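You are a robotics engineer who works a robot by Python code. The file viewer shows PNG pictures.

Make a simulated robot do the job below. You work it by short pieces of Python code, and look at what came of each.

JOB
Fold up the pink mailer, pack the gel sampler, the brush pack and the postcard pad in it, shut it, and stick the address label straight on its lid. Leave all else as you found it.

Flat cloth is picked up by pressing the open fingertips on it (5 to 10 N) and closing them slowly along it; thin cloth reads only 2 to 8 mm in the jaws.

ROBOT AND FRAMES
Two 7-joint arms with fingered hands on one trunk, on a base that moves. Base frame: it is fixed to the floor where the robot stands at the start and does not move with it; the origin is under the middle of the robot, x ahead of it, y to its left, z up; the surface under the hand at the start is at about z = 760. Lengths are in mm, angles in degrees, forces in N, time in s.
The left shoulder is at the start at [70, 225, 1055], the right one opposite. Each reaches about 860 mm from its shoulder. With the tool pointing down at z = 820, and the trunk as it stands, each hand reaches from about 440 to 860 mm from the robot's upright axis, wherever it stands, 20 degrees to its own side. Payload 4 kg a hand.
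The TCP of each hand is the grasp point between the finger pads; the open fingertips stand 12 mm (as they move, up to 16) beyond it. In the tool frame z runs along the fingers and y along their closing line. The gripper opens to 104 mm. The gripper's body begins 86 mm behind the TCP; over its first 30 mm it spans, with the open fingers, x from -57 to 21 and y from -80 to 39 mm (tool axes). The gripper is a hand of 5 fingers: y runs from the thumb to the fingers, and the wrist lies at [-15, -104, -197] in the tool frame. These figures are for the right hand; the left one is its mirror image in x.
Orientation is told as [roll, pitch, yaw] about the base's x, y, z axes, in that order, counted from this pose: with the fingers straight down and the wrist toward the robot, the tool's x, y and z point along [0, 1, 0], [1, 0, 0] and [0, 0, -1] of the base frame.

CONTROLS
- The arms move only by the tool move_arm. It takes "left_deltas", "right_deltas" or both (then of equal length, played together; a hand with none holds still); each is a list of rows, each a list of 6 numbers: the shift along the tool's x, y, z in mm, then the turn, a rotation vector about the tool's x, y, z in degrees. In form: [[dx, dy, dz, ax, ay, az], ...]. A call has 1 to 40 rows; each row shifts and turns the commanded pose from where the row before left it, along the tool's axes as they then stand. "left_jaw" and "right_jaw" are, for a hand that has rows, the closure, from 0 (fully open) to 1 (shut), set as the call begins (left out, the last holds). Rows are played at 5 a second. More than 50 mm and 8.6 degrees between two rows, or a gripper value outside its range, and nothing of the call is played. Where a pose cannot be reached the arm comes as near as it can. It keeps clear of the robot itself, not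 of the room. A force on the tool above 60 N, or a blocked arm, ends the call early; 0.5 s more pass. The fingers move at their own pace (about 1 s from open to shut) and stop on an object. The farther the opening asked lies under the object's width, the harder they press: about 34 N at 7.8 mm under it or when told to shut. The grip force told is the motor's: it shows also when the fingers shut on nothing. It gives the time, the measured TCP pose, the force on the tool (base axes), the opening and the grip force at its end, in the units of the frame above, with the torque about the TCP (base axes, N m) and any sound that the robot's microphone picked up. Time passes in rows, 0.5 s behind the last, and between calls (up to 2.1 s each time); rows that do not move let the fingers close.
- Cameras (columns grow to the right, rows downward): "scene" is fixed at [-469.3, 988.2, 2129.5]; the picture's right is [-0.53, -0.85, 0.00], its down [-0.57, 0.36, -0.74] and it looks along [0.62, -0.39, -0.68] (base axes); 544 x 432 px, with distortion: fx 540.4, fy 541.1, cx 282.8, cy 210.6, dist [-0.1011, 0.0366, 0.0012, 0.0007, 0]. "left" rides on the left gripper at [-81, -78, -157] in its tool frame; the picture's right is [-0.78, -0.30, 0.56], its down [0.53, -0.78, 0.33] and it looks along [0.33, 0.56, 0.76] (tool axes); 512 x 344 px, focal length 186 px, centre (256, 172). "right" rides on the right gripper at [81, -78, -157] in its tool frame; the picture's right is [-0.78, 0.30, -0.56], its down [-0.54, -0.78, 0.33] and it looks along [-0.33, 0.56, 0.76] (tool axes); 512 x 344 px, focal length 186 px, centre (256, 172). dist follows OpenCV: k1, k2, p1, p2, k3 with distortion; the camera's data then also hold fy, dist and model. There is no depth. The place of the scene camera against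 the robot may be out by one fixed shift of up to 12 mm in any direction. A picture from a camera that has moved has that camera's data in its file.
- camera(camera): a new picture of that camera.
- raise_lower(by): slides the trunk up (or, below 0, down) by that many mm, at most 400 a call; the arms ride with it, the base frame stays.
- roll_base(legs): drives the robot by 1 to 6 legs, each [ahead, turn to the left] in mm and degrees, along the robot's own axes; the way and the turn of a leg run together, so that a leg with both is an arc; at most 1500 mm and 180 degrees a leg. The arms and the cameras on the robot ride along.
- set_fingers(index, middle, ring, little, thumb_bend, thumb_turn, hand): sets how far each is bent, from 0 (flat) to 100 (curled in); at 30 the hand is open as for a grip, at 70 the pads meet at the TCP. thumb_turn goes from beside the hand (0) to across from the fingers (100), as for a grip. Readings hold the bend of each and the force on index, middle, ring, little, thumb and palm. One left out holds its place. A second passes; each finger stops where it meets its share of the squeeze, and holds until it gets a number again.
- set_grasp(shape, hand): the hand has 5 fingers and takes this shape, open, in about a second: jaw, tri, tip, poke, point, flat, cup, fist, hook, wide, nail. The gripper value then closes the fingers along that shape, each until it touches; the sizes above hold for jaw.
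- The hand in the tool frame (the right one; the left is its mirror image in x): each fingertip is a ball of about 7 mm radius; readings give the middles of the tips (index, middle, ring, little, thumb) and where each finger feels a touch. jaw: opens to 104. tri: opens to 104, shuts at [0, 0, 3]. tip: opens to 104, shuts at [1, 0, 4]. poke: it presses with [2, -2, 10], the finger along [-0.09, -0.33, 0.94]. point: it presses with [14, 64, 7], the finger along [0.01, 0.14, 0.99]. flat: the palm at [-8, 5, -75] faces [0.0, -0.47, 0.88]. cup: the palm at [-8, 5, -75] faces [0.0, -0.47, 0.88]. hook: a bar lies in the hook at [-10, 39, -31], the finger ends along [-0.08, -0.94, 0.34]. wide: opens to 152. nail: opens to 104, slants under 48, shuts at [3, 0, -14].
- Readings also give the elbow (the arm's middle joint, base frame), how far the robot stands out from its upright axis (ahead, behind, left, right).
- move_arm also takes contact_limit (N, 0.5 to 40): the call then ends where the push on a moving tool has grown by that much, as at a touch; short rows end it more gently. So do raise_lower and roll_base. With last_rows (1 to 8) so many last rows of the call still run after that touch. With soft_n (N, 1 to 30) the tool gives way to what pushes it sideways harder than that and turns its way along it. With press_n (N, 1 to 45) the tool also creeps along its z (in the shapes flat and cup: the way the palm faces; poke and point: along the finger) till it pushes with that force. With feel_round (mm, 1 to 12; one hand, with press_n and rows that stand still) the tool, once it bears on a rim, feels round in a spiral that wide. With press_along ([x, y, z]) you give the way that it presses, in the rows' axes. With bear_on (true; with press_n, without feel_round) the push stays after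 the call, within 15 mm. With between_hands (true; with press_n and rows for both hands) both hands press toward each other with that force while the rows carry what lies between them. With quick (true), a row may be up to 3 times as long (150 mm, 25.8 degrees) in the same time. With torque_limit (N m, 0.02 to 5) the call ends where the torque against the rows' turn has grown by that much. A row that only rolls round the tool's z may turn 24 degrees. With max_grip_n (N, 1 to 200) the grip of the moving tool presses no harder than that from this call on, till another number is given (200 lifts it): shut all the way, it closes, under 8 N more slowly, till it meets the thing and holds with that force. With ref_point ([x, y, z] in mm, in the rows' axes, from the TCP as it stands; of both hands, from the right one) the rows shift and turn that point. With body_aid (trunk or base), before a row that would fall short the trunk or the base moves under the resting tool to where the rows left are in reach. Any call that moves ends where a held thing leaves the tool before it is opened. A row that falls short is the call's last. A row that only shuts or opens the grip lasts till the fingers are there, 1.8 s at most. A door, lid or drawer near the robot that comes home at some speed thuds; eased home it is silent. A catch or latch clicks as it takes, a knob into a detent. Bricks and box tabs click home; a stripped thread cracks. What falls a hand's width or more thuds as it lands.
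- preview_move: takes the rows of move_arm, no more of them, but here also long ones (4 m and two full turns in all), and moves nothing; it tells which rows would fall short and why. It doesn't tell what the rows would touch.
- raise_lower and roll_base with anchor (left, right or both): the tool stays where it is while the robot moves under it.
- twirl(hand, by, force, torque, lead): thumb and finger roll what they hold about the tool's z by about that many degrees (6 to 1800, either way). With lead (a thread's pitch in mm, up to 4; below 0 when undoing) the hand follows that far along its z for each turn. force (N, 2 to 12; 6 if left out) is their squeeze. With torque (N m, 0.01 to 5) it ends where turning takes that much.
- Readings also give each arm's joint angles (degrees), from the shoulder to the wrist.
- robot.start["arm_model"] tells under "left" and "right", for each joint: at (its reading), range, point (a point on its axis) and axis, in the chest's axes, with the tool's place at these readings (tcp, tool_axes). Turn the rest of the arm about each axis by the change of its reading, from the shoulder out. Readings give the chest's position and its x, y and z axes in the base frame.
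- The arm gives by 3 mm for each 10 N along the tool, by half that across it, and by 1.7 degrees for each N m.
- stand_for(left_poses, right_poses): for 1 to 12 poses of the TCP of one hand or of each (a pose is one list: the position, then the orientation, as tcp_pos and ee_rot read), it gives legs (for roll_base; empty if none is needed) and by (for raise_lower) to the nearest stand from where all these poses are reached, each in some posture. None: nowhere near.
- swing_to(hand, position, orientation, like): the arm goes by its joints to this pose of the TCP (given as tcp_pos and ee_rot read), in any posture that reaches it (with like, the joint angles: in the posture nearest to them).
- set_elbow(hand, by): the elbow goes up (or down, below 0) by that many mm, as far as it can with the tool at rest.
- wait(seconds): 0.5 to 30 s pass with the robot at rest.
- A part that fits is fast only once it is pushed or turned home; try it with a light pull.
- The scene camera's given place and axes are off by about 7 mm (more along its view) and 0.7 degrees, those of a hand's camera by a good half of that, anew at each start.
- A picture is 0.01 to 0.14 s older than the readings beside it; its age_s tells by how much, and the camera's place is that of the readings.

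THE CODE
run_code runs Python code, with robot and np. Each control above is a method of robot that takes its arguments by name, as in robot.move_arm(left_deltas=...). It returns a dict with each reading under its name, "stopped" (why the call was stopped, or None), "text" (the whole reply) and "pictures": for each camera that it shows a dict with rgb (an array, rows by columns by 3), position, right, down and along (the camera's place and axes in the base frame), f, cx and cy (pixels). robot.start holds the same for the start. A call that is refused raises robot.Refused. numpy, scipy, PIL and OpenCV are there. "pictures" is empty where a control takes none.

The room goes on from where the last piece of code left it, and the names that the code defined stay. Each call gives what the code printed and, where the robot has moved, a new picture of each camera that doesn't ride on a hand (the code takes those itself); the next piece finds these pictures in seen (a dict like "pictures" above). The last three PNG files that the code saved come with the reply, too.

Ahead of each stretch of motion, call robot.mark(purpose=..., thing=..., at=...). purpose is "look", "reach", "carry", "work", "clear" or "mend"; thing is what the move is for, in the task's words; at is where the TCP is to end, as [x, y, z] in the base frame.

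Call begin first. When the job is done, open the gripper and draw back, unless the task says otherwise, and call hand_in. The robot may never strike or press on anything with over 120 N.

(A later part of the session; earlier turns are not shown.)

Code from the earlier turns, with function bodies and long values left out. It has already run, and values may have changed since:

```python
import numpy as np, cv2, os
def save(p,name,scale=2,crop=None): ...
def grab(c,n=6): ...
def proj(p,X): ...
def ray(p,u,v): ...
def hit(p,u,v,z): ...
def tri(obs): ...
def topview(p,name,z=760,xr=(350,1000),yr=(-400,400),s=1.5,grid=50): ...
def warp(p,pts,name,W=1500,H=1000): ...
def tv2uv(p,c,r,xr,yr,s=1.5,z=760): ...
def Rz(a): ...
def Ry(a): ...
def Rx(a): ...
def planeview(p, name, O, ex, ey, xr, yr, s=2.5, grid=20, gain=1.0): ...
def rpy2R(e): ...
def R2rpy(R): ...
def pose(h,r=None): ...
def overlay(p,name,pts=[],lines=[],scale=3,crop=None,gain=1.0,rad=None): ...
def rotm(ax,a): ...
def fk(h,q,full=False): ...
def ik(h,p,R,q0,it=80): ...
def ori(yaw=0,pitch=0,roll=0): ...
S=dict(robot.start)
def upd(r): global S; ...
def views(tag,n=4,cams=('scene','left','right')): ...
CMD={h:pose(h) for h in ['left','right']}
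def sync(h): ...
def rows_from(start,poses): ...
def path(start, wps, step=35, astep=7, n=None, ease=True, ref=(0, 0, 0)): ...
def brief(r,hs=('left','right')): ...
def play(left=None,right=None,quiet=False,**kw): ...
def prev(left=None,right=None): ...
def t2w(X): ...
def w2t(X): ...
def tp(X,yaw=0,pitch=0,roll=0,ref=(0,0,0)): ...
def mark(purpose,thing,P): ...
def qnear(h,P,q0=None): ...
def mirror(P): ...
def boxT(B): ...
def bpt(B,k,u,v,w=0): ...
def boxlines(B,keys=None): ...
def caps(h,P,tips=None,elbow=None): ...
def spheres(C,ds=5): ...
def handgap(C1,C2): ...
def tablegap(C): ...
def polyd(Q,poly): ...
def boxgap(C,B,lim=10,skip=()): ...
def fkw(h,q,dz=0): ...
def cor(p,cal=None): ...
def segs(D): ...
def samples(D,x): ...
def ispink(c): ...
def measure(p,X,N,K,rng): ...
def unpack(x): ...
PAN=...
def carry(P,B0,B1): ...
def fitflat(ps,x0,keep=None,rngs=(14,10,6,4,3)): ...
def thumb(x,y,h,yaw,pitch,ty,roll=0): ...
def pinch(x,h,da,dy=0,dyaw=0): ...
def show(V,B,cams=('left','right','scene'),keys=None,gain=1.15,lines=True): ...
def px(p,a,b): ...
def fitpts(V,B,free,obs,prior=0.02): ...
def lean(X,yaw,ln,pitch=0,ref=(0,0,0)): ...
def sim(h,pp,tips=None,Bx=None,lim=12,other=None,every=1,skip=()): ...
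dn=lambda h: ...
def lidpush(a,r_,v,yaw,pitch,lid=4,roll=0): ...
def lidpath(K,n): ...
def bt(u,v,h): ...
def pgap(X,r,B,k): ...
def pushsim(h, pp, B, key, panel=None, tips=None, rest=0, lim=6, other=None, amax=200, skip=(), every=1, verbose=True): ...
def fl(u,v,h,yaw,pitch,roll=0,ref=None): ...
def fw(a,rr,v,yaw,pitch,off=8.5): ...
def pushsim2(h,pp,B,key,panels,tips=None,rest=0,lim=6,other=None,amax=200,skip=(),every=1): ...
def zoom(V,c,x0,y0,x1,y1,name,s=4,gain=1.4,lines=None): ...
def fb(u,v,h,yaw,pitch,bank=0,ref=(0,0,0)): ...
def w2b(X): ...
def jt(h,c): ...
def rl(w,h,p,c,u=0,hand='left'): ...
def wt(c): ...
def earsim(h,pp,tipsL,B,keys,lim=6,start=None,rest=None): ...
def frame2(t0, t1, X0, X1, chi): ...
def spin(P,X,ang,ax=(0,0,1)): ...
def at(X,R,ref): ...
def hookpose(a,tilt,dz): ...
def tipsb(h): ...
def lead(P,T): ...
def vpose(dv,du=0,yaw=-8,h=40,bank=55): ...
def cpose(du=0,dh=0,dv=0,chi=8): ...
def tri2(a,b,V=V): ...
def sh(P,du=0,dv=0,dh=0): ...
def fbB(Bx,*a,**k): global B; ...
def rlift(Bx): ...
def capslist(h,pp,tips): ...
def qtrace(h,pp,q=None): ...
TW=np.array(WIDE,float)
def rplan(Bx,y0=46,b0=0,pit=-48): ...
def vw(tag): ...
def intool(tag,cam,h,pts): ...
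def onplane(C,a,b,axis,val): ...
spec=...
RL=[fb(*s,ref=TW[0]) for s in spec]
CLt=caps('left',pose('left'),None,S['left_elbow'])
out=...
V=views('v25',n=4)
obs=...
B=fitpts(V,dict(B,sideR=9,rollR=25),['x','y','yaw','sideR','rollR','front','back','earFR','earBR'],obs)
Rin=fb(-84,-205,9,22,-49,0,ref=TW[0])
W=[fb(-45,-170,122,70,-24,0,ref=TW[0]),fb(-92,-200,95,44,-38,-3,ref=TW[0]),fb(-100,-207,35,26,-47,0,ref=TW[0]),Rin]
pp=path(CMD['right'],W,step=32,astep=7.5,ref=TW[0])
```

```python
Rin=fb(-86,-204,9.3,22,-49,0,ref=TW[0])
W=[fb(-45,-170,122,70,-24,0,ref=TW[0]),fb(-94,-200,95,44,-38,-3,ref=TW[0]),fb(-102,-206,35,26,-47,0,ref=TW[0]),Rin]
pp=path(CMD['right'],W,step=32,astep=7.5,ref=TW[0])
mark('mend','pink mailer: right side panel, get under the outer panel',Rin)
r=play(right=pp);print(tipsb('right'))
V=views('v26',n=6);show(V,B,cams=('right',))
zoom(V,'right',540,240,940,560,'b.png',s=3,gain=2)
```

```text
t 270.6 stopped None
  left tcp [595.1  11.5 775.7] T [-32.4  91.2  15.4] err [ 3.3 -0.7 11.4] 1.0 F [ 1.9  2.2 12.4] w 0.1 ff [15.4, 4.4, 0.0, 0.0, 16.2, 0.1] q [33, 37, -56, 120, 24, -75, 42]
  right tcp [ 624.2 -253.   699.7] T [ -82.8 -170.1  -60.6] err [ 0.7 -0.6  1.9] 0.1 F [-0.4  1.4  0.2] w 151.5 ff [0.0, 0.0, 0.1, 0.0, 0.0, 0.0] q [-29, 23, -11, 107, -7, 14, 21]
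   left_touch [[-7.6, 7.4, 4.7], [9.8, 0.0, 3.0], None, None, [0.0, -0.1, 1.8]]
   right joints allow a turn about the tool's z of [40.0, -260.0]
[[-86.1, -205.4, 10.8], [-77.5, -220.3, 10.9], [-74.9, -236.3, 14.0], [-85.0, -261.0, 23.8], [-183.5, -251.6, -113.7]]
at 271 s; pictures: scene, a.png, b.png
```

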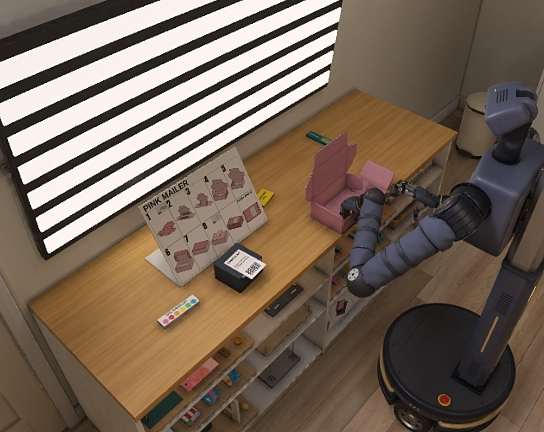

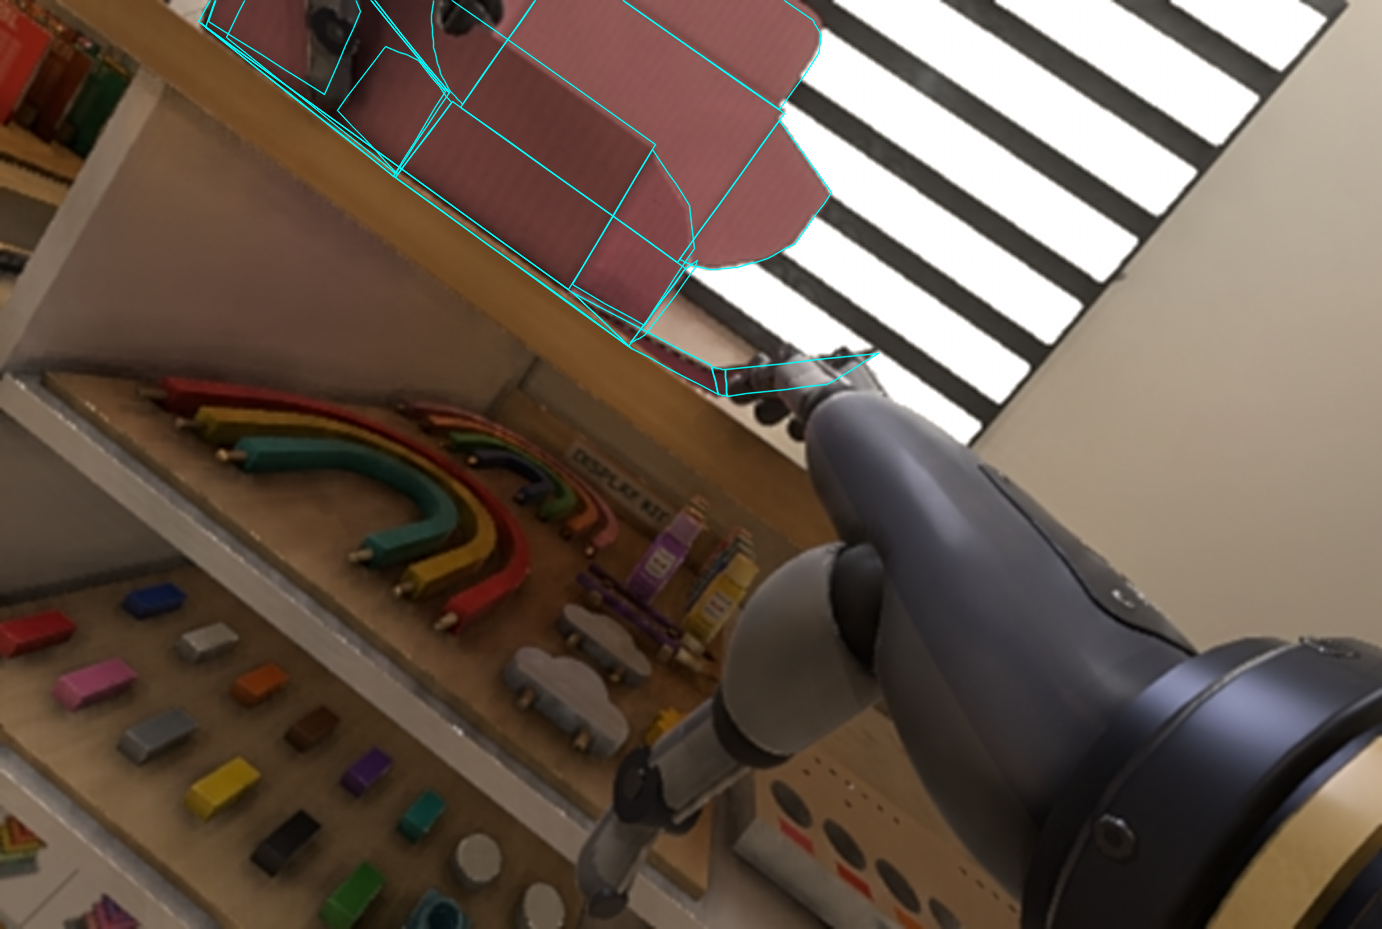

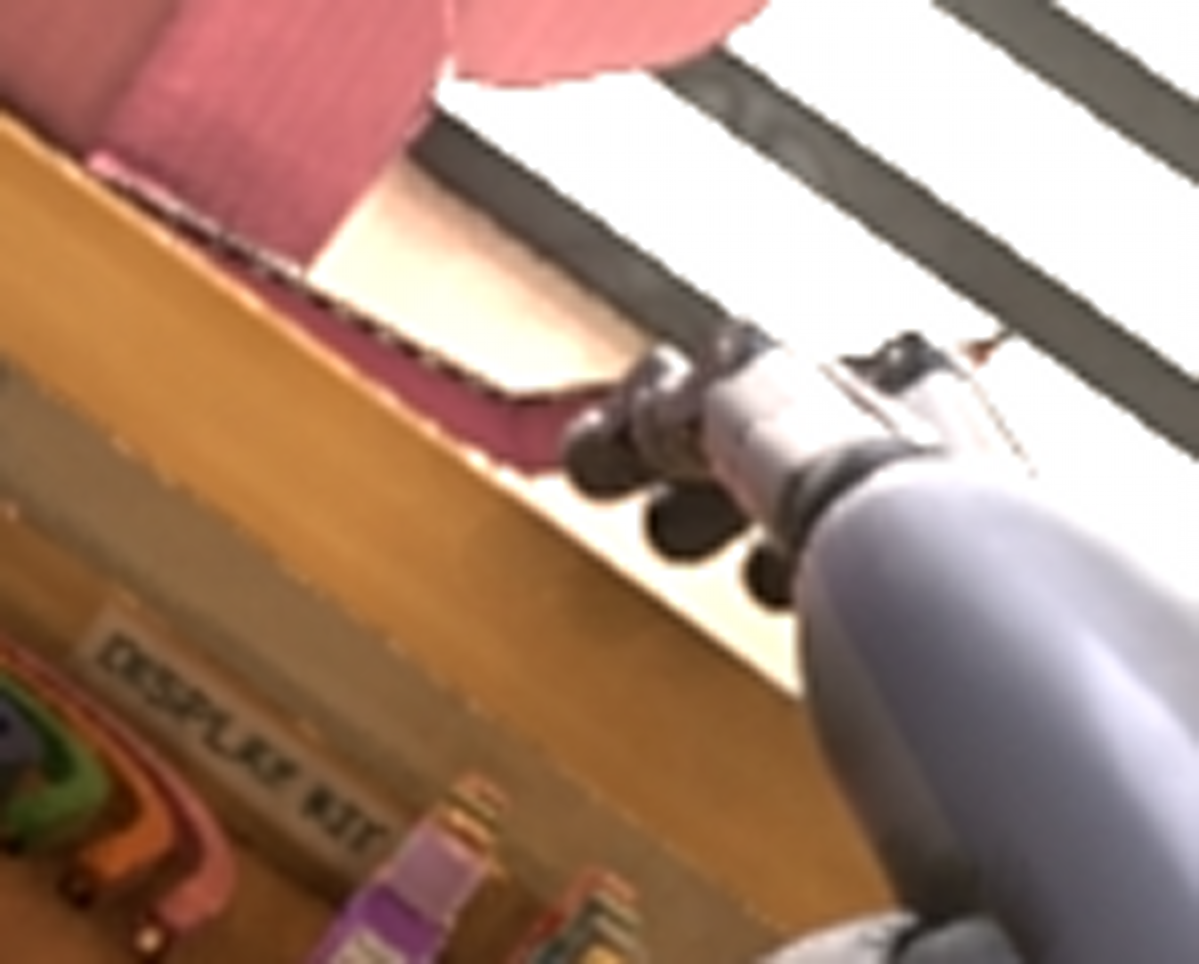

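```python
spec=[(-43,-203,8.3,22,-49,0),(-41,-190,12,23,-49,0),(-40,-178,21,24,-49,0),(-39,-170,30,25,-49,0),(-38,-162,42,27,-49,0),(-37,-150,54,30,-48,0),(-35,-134,62,34,-47,0)]
RL=[fb(*s,ref=TW[0]) for s in spec]
pp=path(CMD['right'],RL[:1],n=4,ref=TW[0],ease=False)+path(RL[0],RL[1:],step=11,astep=6,ref=TW[0],ease=False)
out=pushsim2('right',pp,dict(B,earFR=90,earBR=90),'sideR',('sideR','spineR','innerR'),tips=TW,amax=95,rest=7,other=CLt)
mark('work','pink mailer: fold up the right side wall',pp[-1])
if all(tablegap(caps('right',P,TW))[0]>-1 for P in pp):
    r=play(right=pp);print(tipsb('right'))
    V=views('v27',n=4);show(V,dict(out[-1],earFR=80,earBR=80))
```

```text
0 sideR 7 f0 innerR [ -75 -200] d5 | [-28  23 -11 106  -7  13  21] e0 tab 1.3 f1  hands 209.1 f0 f0p
1 sideR 7 f0 innerR [ -65 -199] d1 | [-26  24 -12 105  -6  13  21] e0 tab 1.1 f1  hands 207.8 f0 f0p
2 sideR 7 f0 innerR [ -54 -199] d1 | [-24  24 -13 104  -6  12  22] e0 tab 0.8 f1  hands 206.9 f0 f0p
3 sideR 7 f0 innerR [ -43 -199] d1 | [-22  24 -13 102  -6  11  22] e0 tab -0.5 f2p  hands 206.5 f0 f0p
4 sideR 13 f0 spineR [ -41 -191] d1 | [-21  24 -14 103  -6  11  22] e0 tab 1.5 f2p  hands 196.5 f0 f0p
5 sideR 19 f0 sideR [ -41 -185] d1 | [-20  24 -15 104  -6  10  22] e0 tab 5.3 f2p  hands 187.3 f0 f0p
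6 sideR 27 f0 sideR [ -40 -180] d1 | [-20  24 -16 105  -6   8  22] e0 tab 11.5 f2p  hands 178.8 f0 f0p
7 sideR 35 f0 sideR [ -39 -176] d0 | [-19  25 -17 106  -5   7  22] e0 tab 15 palm  hands 171.4 f0 f0p
8 sideR 44 f0 sideR [ -38 -176] d0 | [-18  27 -18 107  -5   6  23] e0 tab 20.2 palm  hands 165.3 f0 f0p
9 sideR 53 f0 sideR [ -38 -176] d0 | [-17  29 -20 109  -4   4  24] e0 tab 26.5 palm  hands 159 f0 f0p
10 sideR 62 f0 sideR [ -37 -177] d1 | [-16  31 -22 110  -3   2  25] e0 tab 33.2 palm  hands 151.9 f0 f0p
11 sideR 71 f0 sideR [ -36 -177] d1 | [-13  34 -24 111  -2   1  26] e0 tab 38 palm  hands 143.9 f0 f0p
12 sideR 80 f0 sideR [ -35 -177] d1 | [-11  36 -27 111  -1   0  27] e0 tab 40.8 thumb  hands 135 f0 f0p
t 273.8 stopped None
  left tcp [598.7  13.3 789.7] T [-28.4  91.8  29.4] err [ 7.3 -0.1 25.4] 2.6 F [ 2.5  9.9 39.3] w 1.2 ff [48.7, 1.5, 0.0, 0.0, 17.6, 0.1] q [34, 37, -55, 121, 24, -75, 42]
  right tcp [ 658.6 -183.3  747.5] T [ -29.3 -113.7  -12.8] err [ 0.3 -5.8 -4.6] 2.1 F [ -0.3 -16.3 -10.2] w 150.5 ff [16.0, 1.9, 0.0, 0.0, 0.0, 0.1] q [-11, 35, -26, 110, -2, 1, 29]
   left_touch [[-8.0, 7.3, 8.7], [9.1, -3.1, 1.9], None, None, [0.7, -3.2, 3.1]]
   right_touch [[9.8, 82.0, -32.1], [-6.1, 85.9, -52.0], None, None, None]
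   right joints allow a turn about the tool's z of [50.0, -260.0]
[[-32.2, -144.8, 55.5], [-23.1, -156.2, 57.1], [-16.6, -171.5, 59.4], [-21.4, -197.8, 69.3], [-126.3, -206.2, -63.5]]
at 274 s; pictures: scene, a.png, b.png, c.png
```

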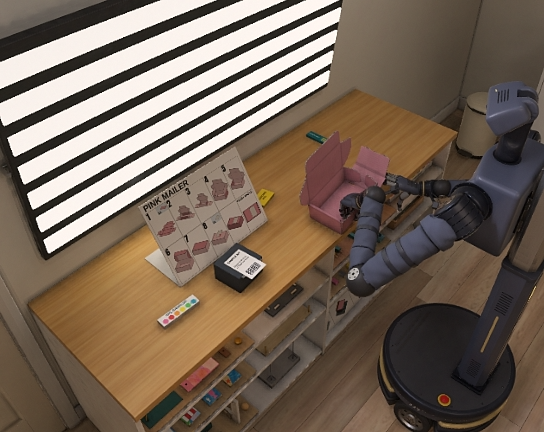

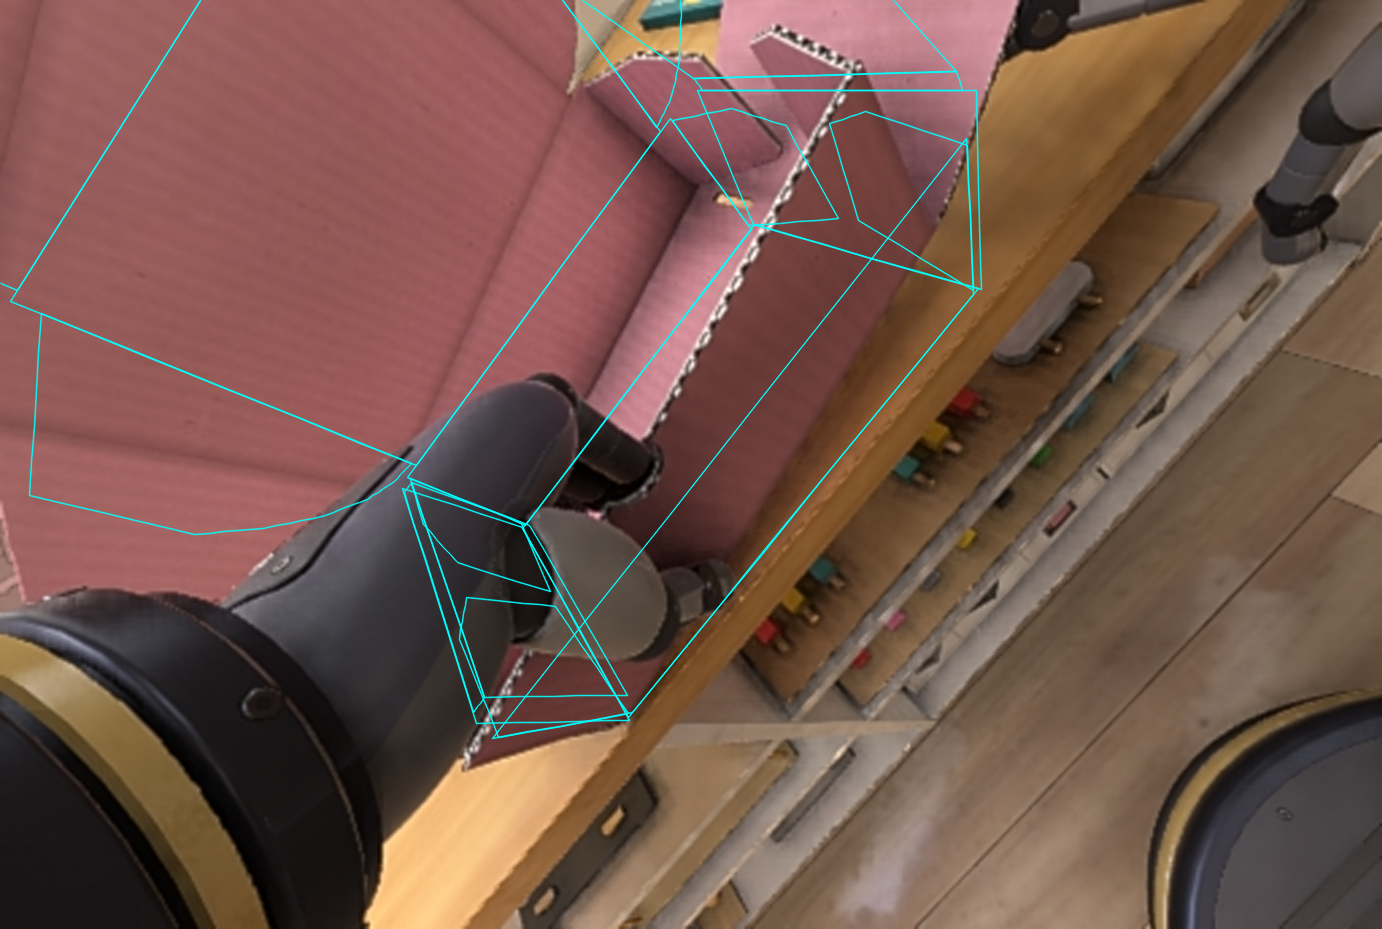

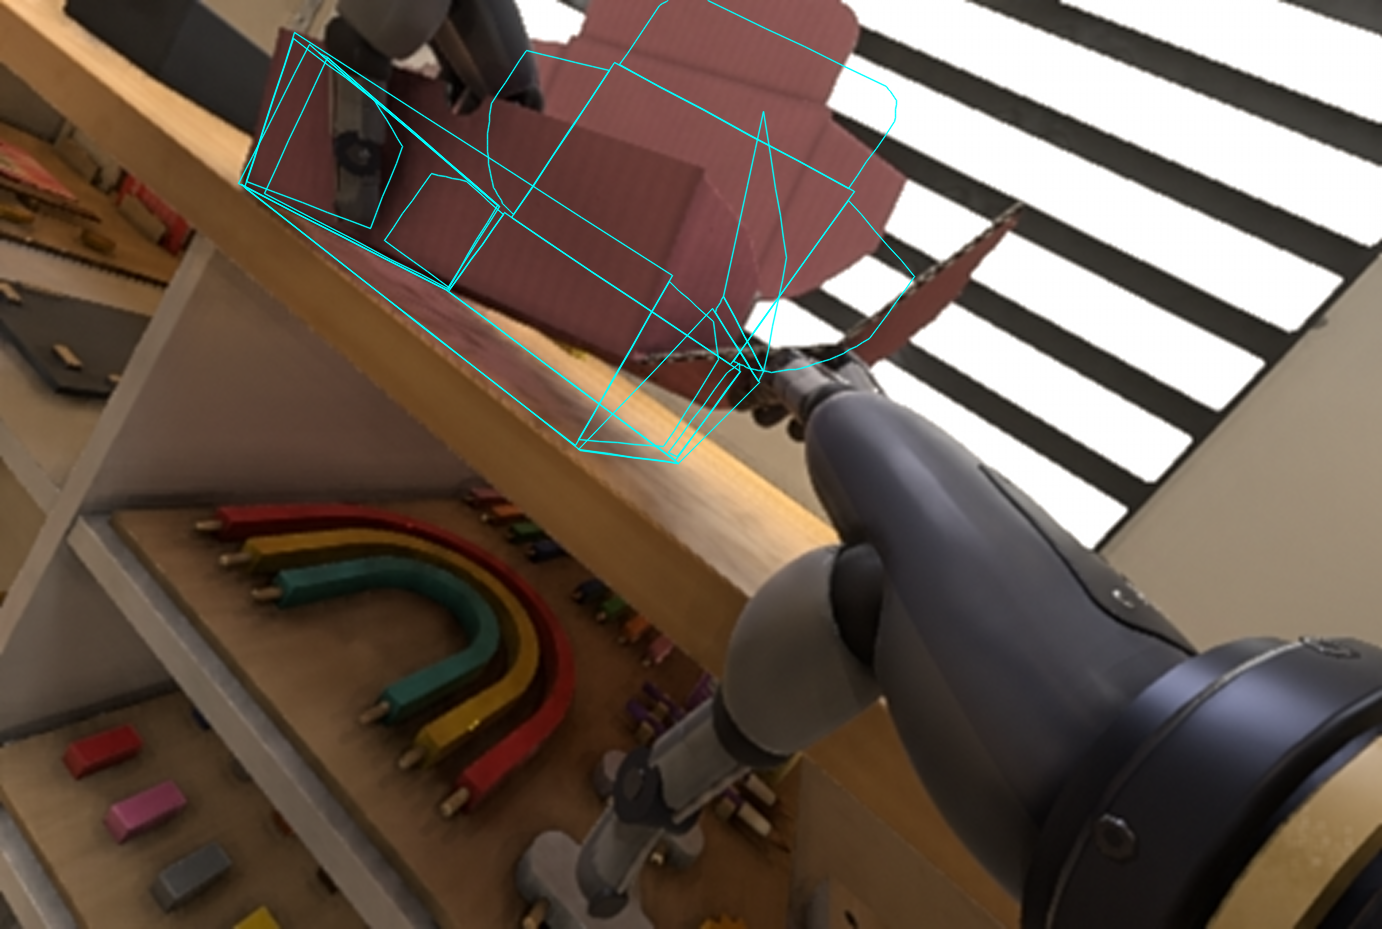

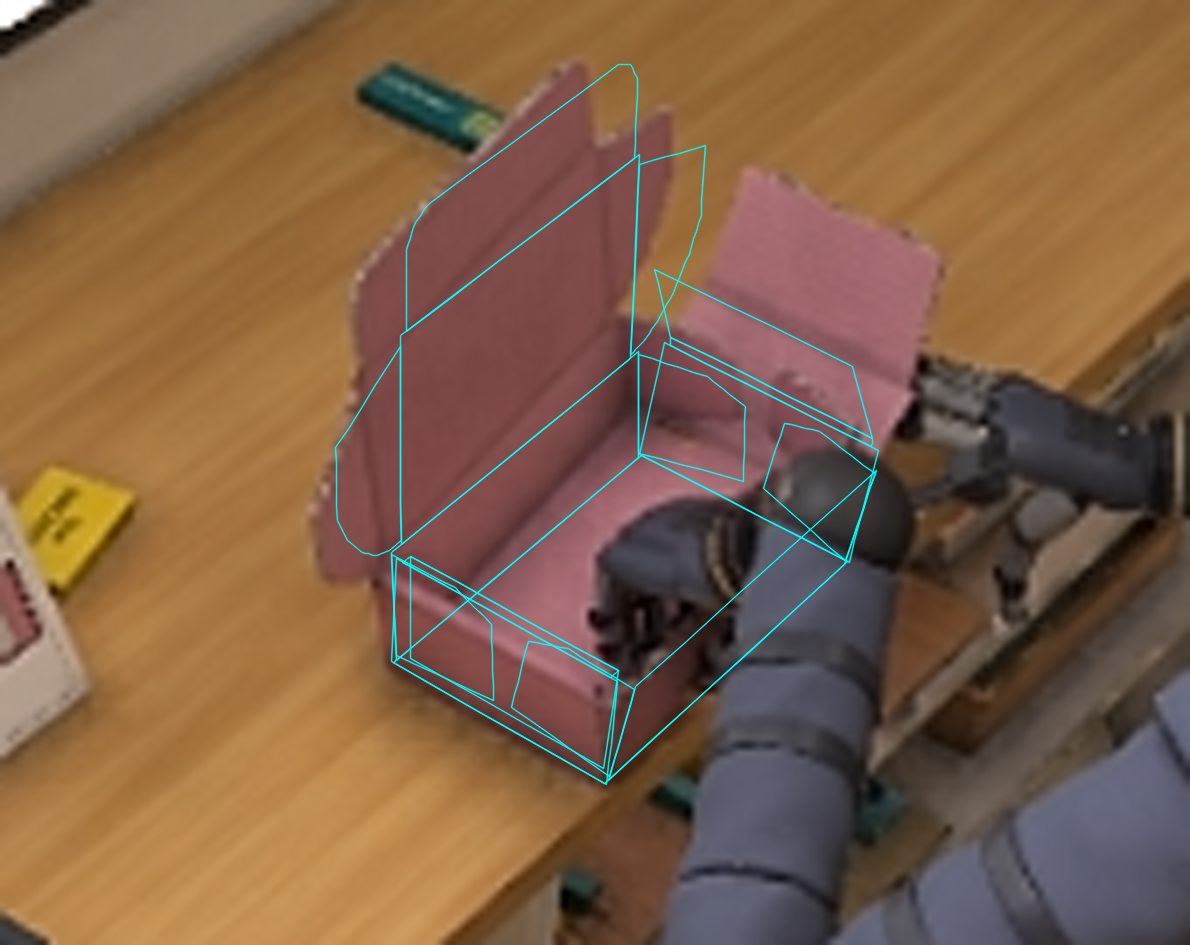

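```python
spec=[(-37,-152,50,30,-48,0),(-39,-172,28,25,-49,0),(-42,-192,11,23,-49,0)]
RL=[fb(*s,ref=TW[0]) for s in spec]
mark('mend','pink mailer: ease off the jammed right side panel',RL[-1])
r=play(right=path(CMD['right'],RL,n=6,ref=TW[0]));print(tipsb('right'))
V=views('v28',n=6);show(V,B)
```

```text
t 275.6 stopped None
  left tcp [593.2  10.8 774.8] T [-34.4  91.   14.5] err [ 1.3 -0.8 10.5] 0.8 F [ 0.9  0.6 11.3] w 0.5 ff [15.7, 3.7, 0.0, 0.0, 15.3, 0.1] q [33, 37, -56, 120, 24, -75, 42]
  right tcp [ 663.2 -227.5  701.8] T [ -38.  -157.3  -58.5] err [1.2 0.5 2.3] 0.2 F [ 0.7 -0.8 -0.6] w 151.8 ff [0.4, 0.0, 0.0, 0.0, 0.0, 0.0] q [-20, 24, -15, 103, -6, 10, 22]
   left_touch [[-7.6, 6.0, 6.0], [9.2, -0.7, 3.1], None, None, [-0.7, -1.0, 2.3]]
   right_touch [[10.0, 91.8, -20.6], None, None, None, None]
   right joints allow a turn about the tool's z of [40.0, -260.0]
[[-41.2, -193.2, 18.5], [-33.7, -208.0, 13.1], [-30.0, -223.1, 16.1], [-39.7, -248.0, 26.0], [-138.1, -240.1, -111.7]]
at 276 s; pictures: scene, a.png, b.png, c.png
```

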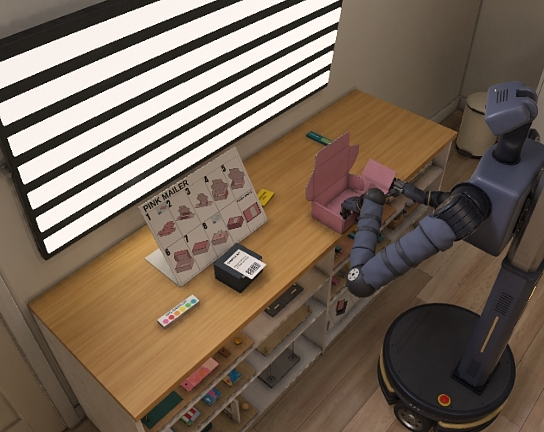

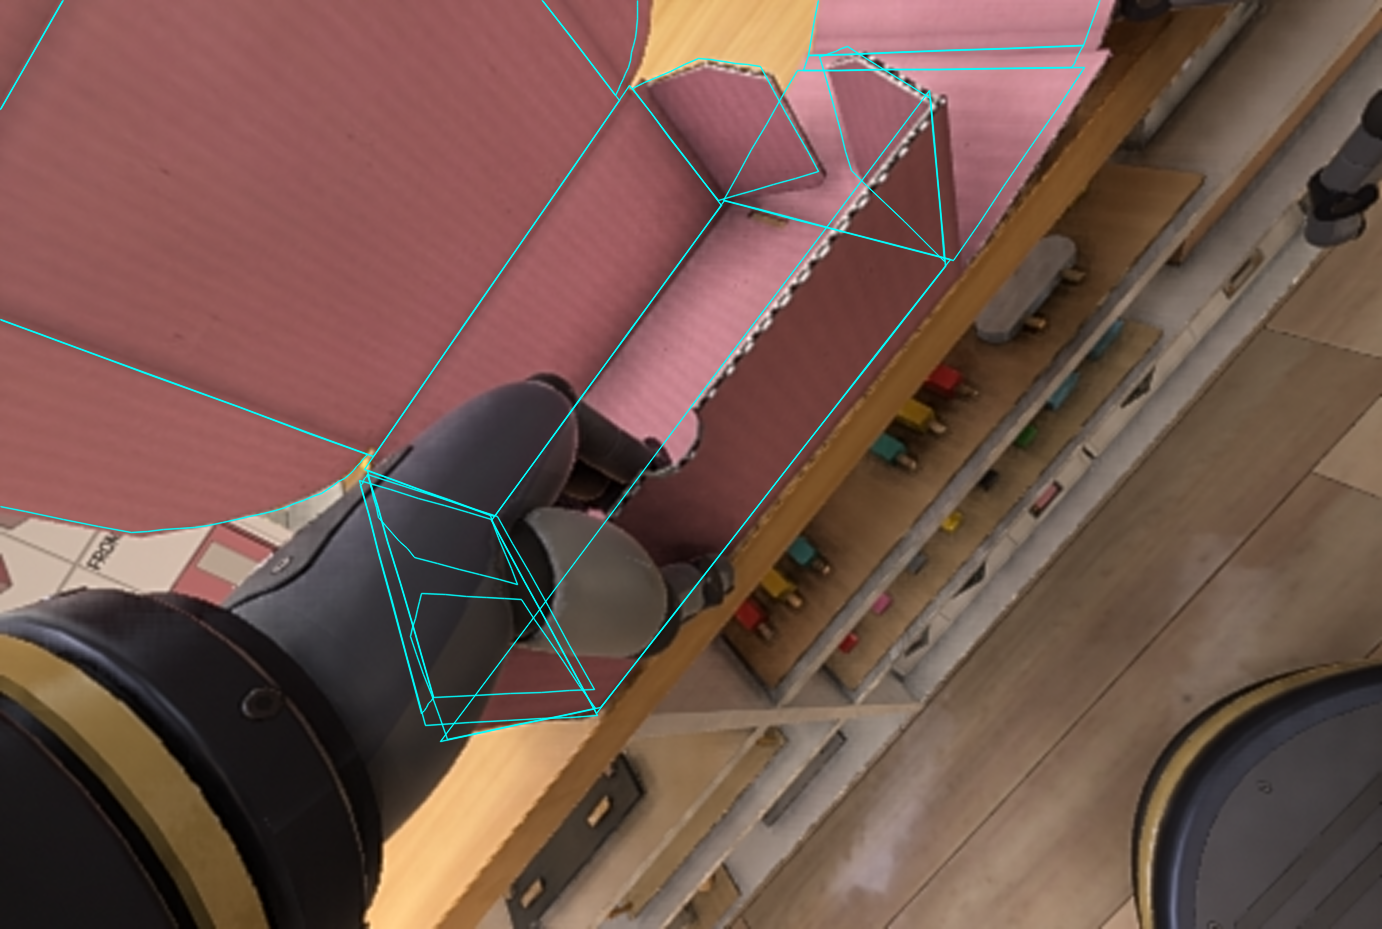

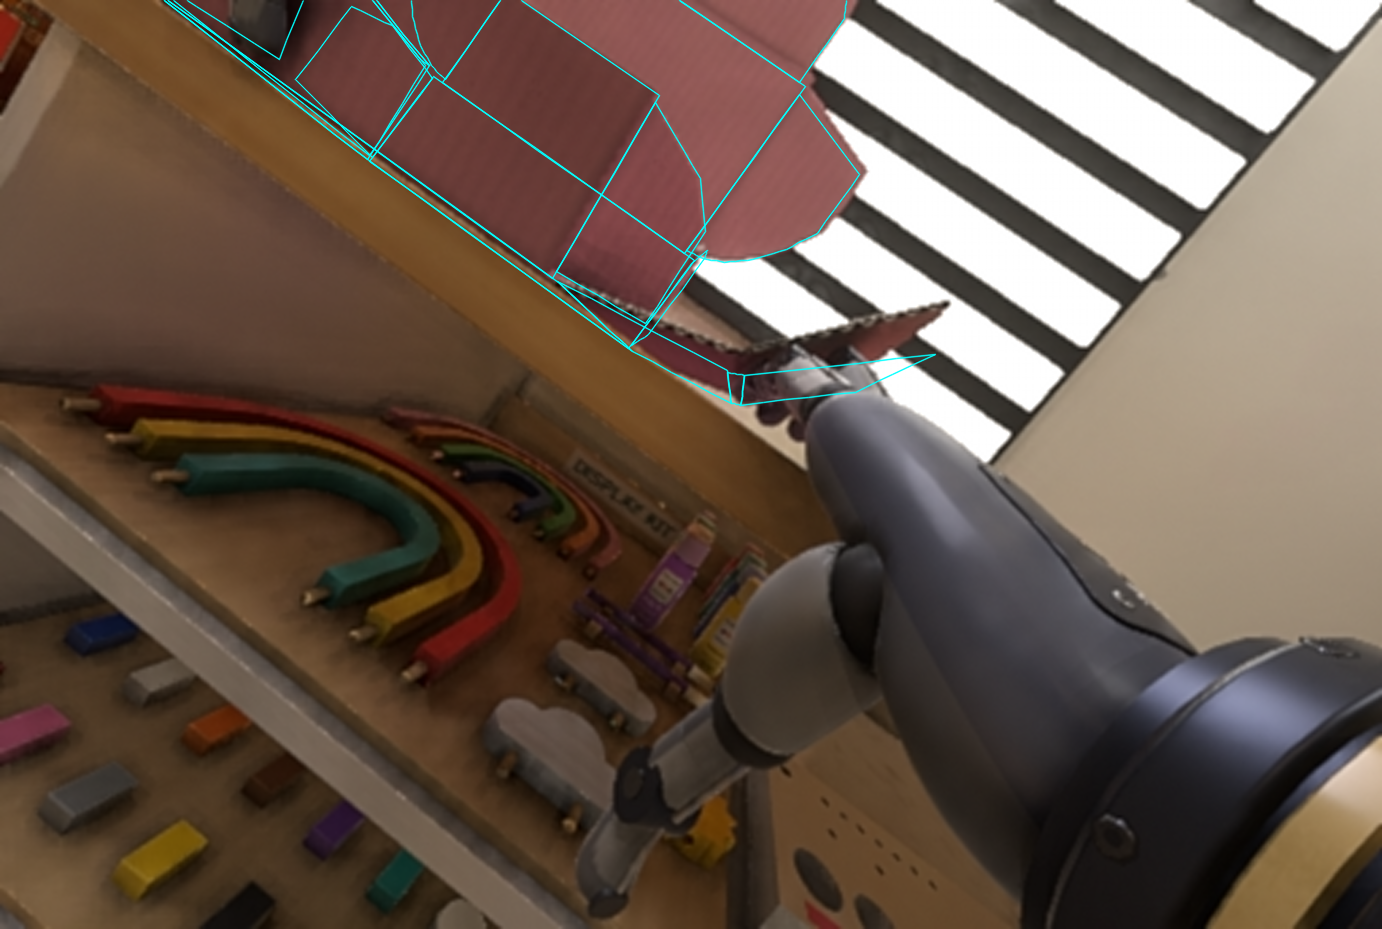

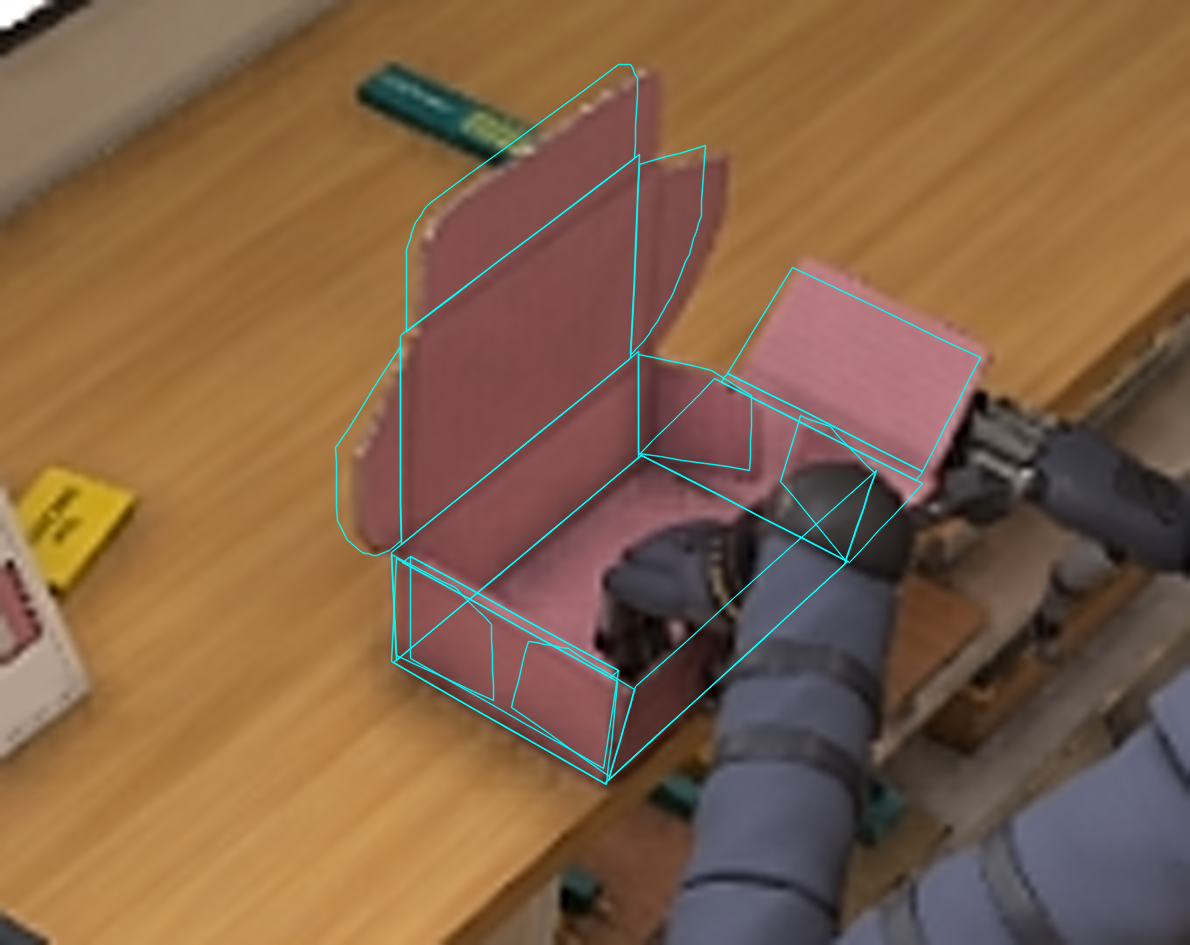

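```python
import inspect
V=views('v29'); show(V,B)
print(tipsb('left')); print(tipsb('right'))
print(PAN)
```

```text
[[-66.1, 24.5, 11.1], [-65.4, 43.3, 12.5], [-60.7, 58.9, 15.3], [-54.0, 72.6, 26.6], [-78.2, 33.0, 12.1]]
[[-41.2, -193.2, 18.5], [-33.7, -208.0, 13.1], [-30.0, -223.1, 16.1], [-39.7, -248.0, 26.0], [-138.1, -240.1, -111.7]]
{'base': (None, None, [(-69, -112.7), (-69, 112.7), (69, 112.7), (69, -112.7)]), 'front': ('base', ((-69, 0), (0, 1)), [(-69, -109.8), (-142.4, -109.8), (-142.4, 109.8), (-69, 109.8)]), 'back': ('base', ((69, 0), (0, -1)), [(69, -109.8), (141.4, -109.8), (141.4, 109.8), (69, 109.8)]), 'lid': ('back', ((141.4, 0), (0, -1)), [(141.4, -102), (275.5, -102), (275.5, 102), (141.4, 102)]), 'tuck': ('lid', ((275.5, 0), (0, -1)), [(275.5, -97.5), (325, -97), (337, -90), (342.5, -79), (342.5, 79), (337, 90), (325, 97), (275.5, 97.5)]), 'earFL': ('front', ((0, 109.8), (1, 0)), [(-72, 109.8), (-73, 174), (-124, 174), (-137, 151), (-140, 109.8)]), 'earBL': ('back', ((0, 109.8), (1, 0)), [(72, 109.8), (73, 174), (124, 174), (137, 151), (140, 109.8)]), 'wingL': ('lid', ((0, 102), (1, 0)), [(144, 102), (146, 114), (152, 127), (164, 141), (182, 155), (202, 165), (248, 165), (269, 102)]), 'sideL': ('base', ((0, 112.7), (1, 0)), [(-70.3, 112.7), (-70.3, 186), (70.3, 186), (70.3, 112.7)]), 'spineL': ('sideL', ((0, 186), (1, 0)), [(-66, 186), (-66, 192.5), (66, 192.5), (66, 186)]), 'innerL': ('spineL', ((0, 192.5), (1, 0)), [(-66, 192.5), (-63, 263.5), (63, 263.5), (66, 192.5)]), 'earFR': ('front', ((0, -109.8), (-1, 0)), [(-72, -109.8), (-73, -174), (-124, -174), (-137, -151), (-140, -109.8)]), 'earBR': ('back', ((0, -109.8), (-1, 0)), [(72, -109.8), (73, -174), (124, -174), (137, -151), (140, -109.8)]), 'wingR': ('lid', ((0, -102), (-1, 0)), [(144, -102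), (146, -114), (152, -127), (164, -141), (182, -155), (202, -165), (248, -165), (269, -102)]), 'sideR': ('base', ((0, -112.7), (-1, 0)), [(-70.3, -112.7), (-70.3, -186), (70.3, -186), (70.3, -112.7)]), 'spineR': ('sideR', ((0, -186), (-1, 0)), [(-66, -186), (-66, -192.5), (66, -192.5), (66, -186)]), 'innerR': ('spineR', ((0, -192.5), (-1, 0)), [(-66, -192.5), (-63, -263.5), (63, -263.5), (66, -192.5)])}
at 276 s; pictures: a.png, b.png, c.png
```

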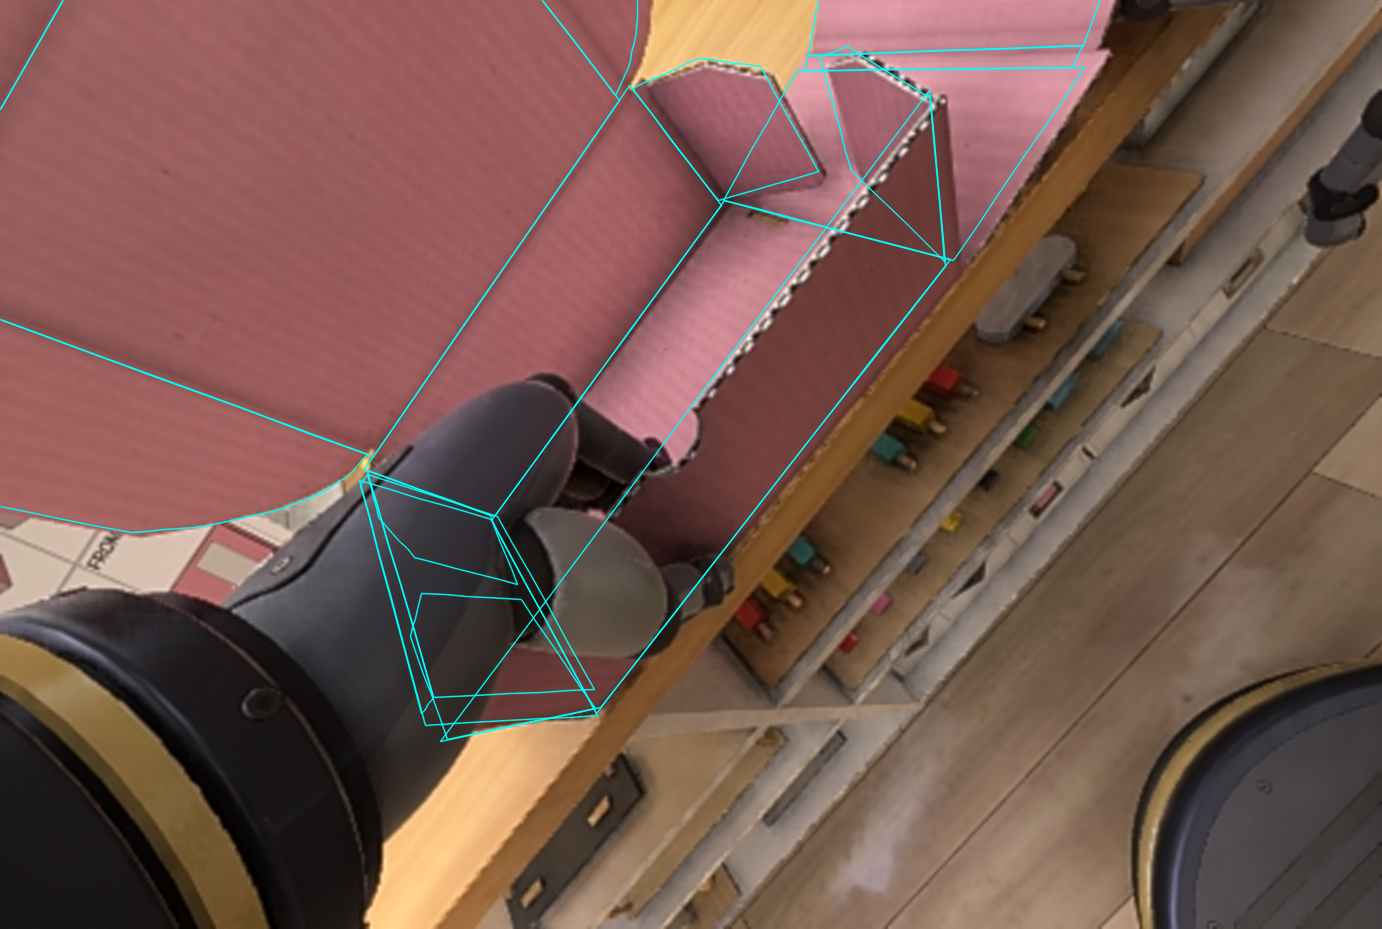

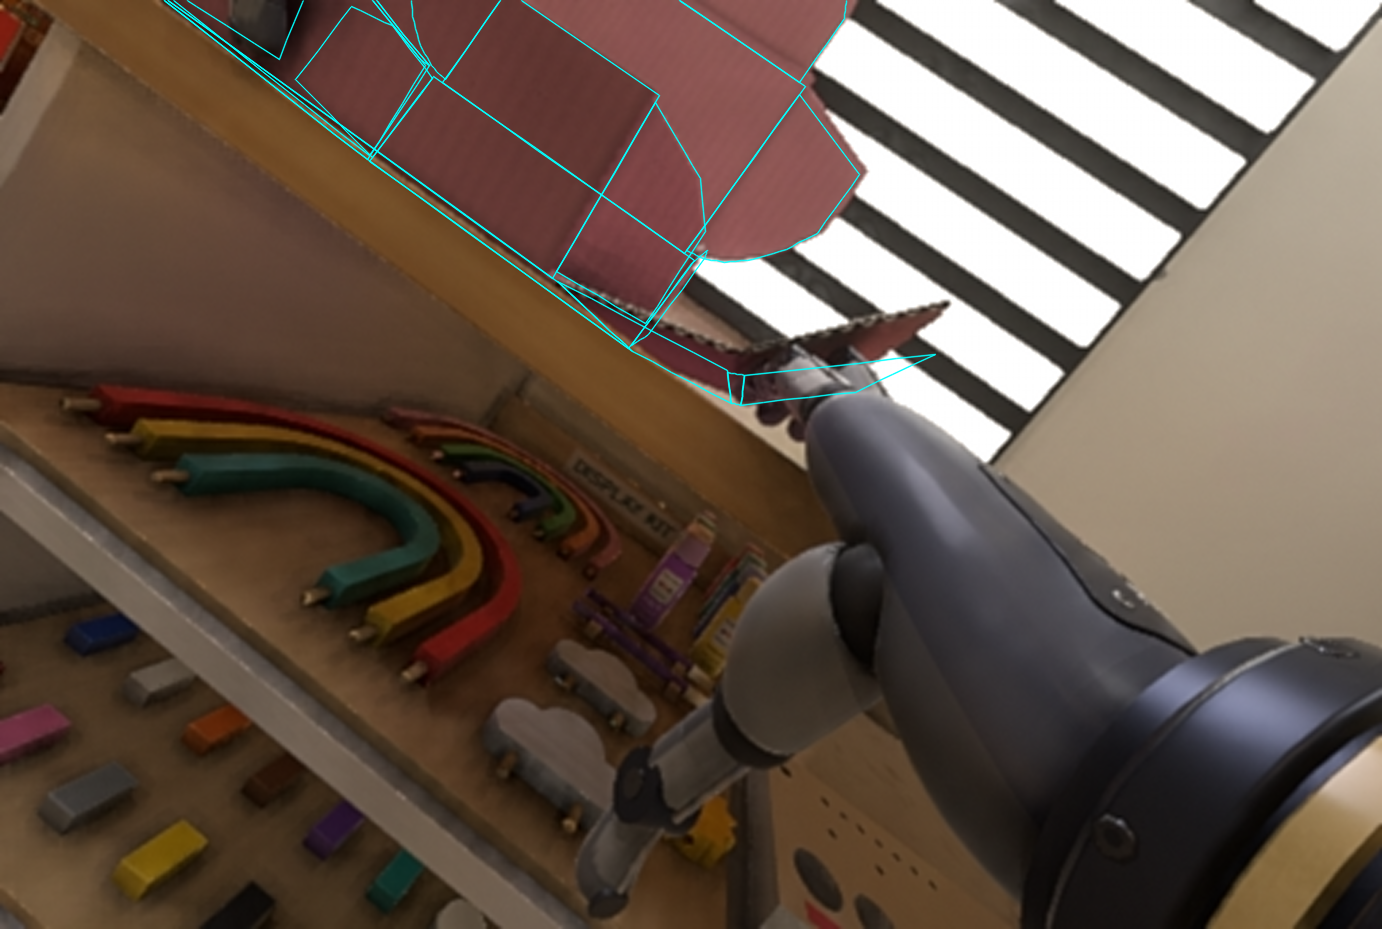

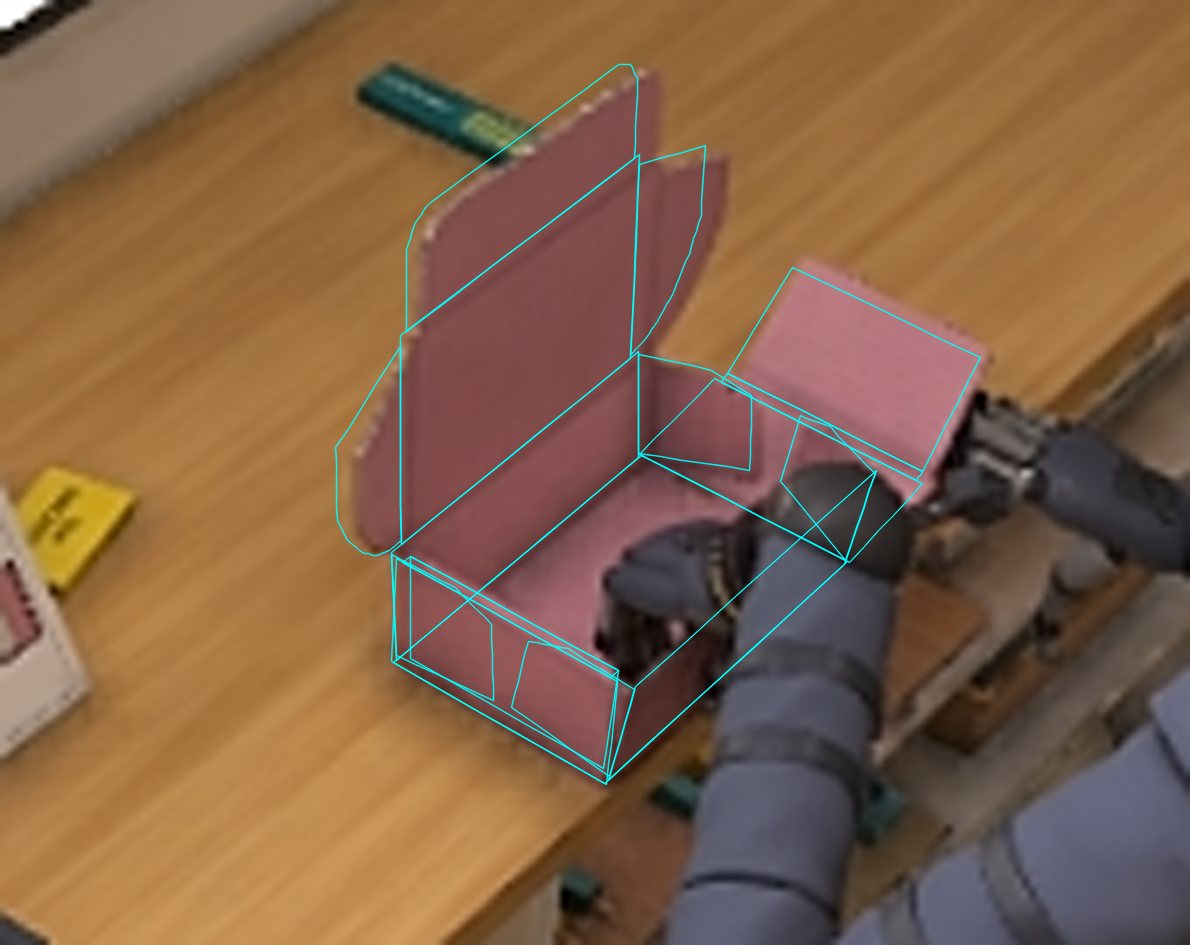

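```python
obs=[('left','front',-142.4,-109.8,946,100),('left','base',-69,-109.8,960,255),('left','sideR',-70.3,-186,1112,53),('left','back',141.4,-109.8,646,84),
('left','earBR',73,-174,827,177),('left','earBR',124,-174,775,70),('left','earFR',-124,-174,864,54),('left','back',141.4,109.8,378,470),
('right','front',-142.4,-109.8,660,97),('right','innerR',-63,-263.5,950,302),('right','sideR',-70.3,-186,735,352),
('scene','innerR',63,-263.5,805,257),('scene','innerR',-63,-263.5,987,355),('scene','base',-69,112.7,608,783),('scene','base',69,112.7,400,665),('scene','lid',275.5,-102,662,168)]
B=fitpts(V,B,['x','y','yaw','front','back','lid','earBR','earFR','sideR','rollR'],obs)
show(V,B)
```

```text
{'x': 32.8, 'y': 56.2, 'yaw': -0.4, 'front': 85.1, 'back': 85.0, 'lid': 4.5, 'earBR': 73.4, 'earFR': 60.6, 'sideR': 12.4, 'rollR': 38.4} res [-1.3, -4.7, 1.4, 5.5, 0.0, -0.4, -1.4, -1.5, 1.3, 0.1, -0.1, 0.2, -1.2, -5.6, -3.6, -0.2, -0.6, -3.6, -0.3, 0.1, -0.0, 0.1, -0.5, 0.3, 0.3, -0.4, 0.4, 0.5, 0.3, -0.3, 0.3, -0.9]
at 276 s; pictures: a.png, b.png, c.png
```

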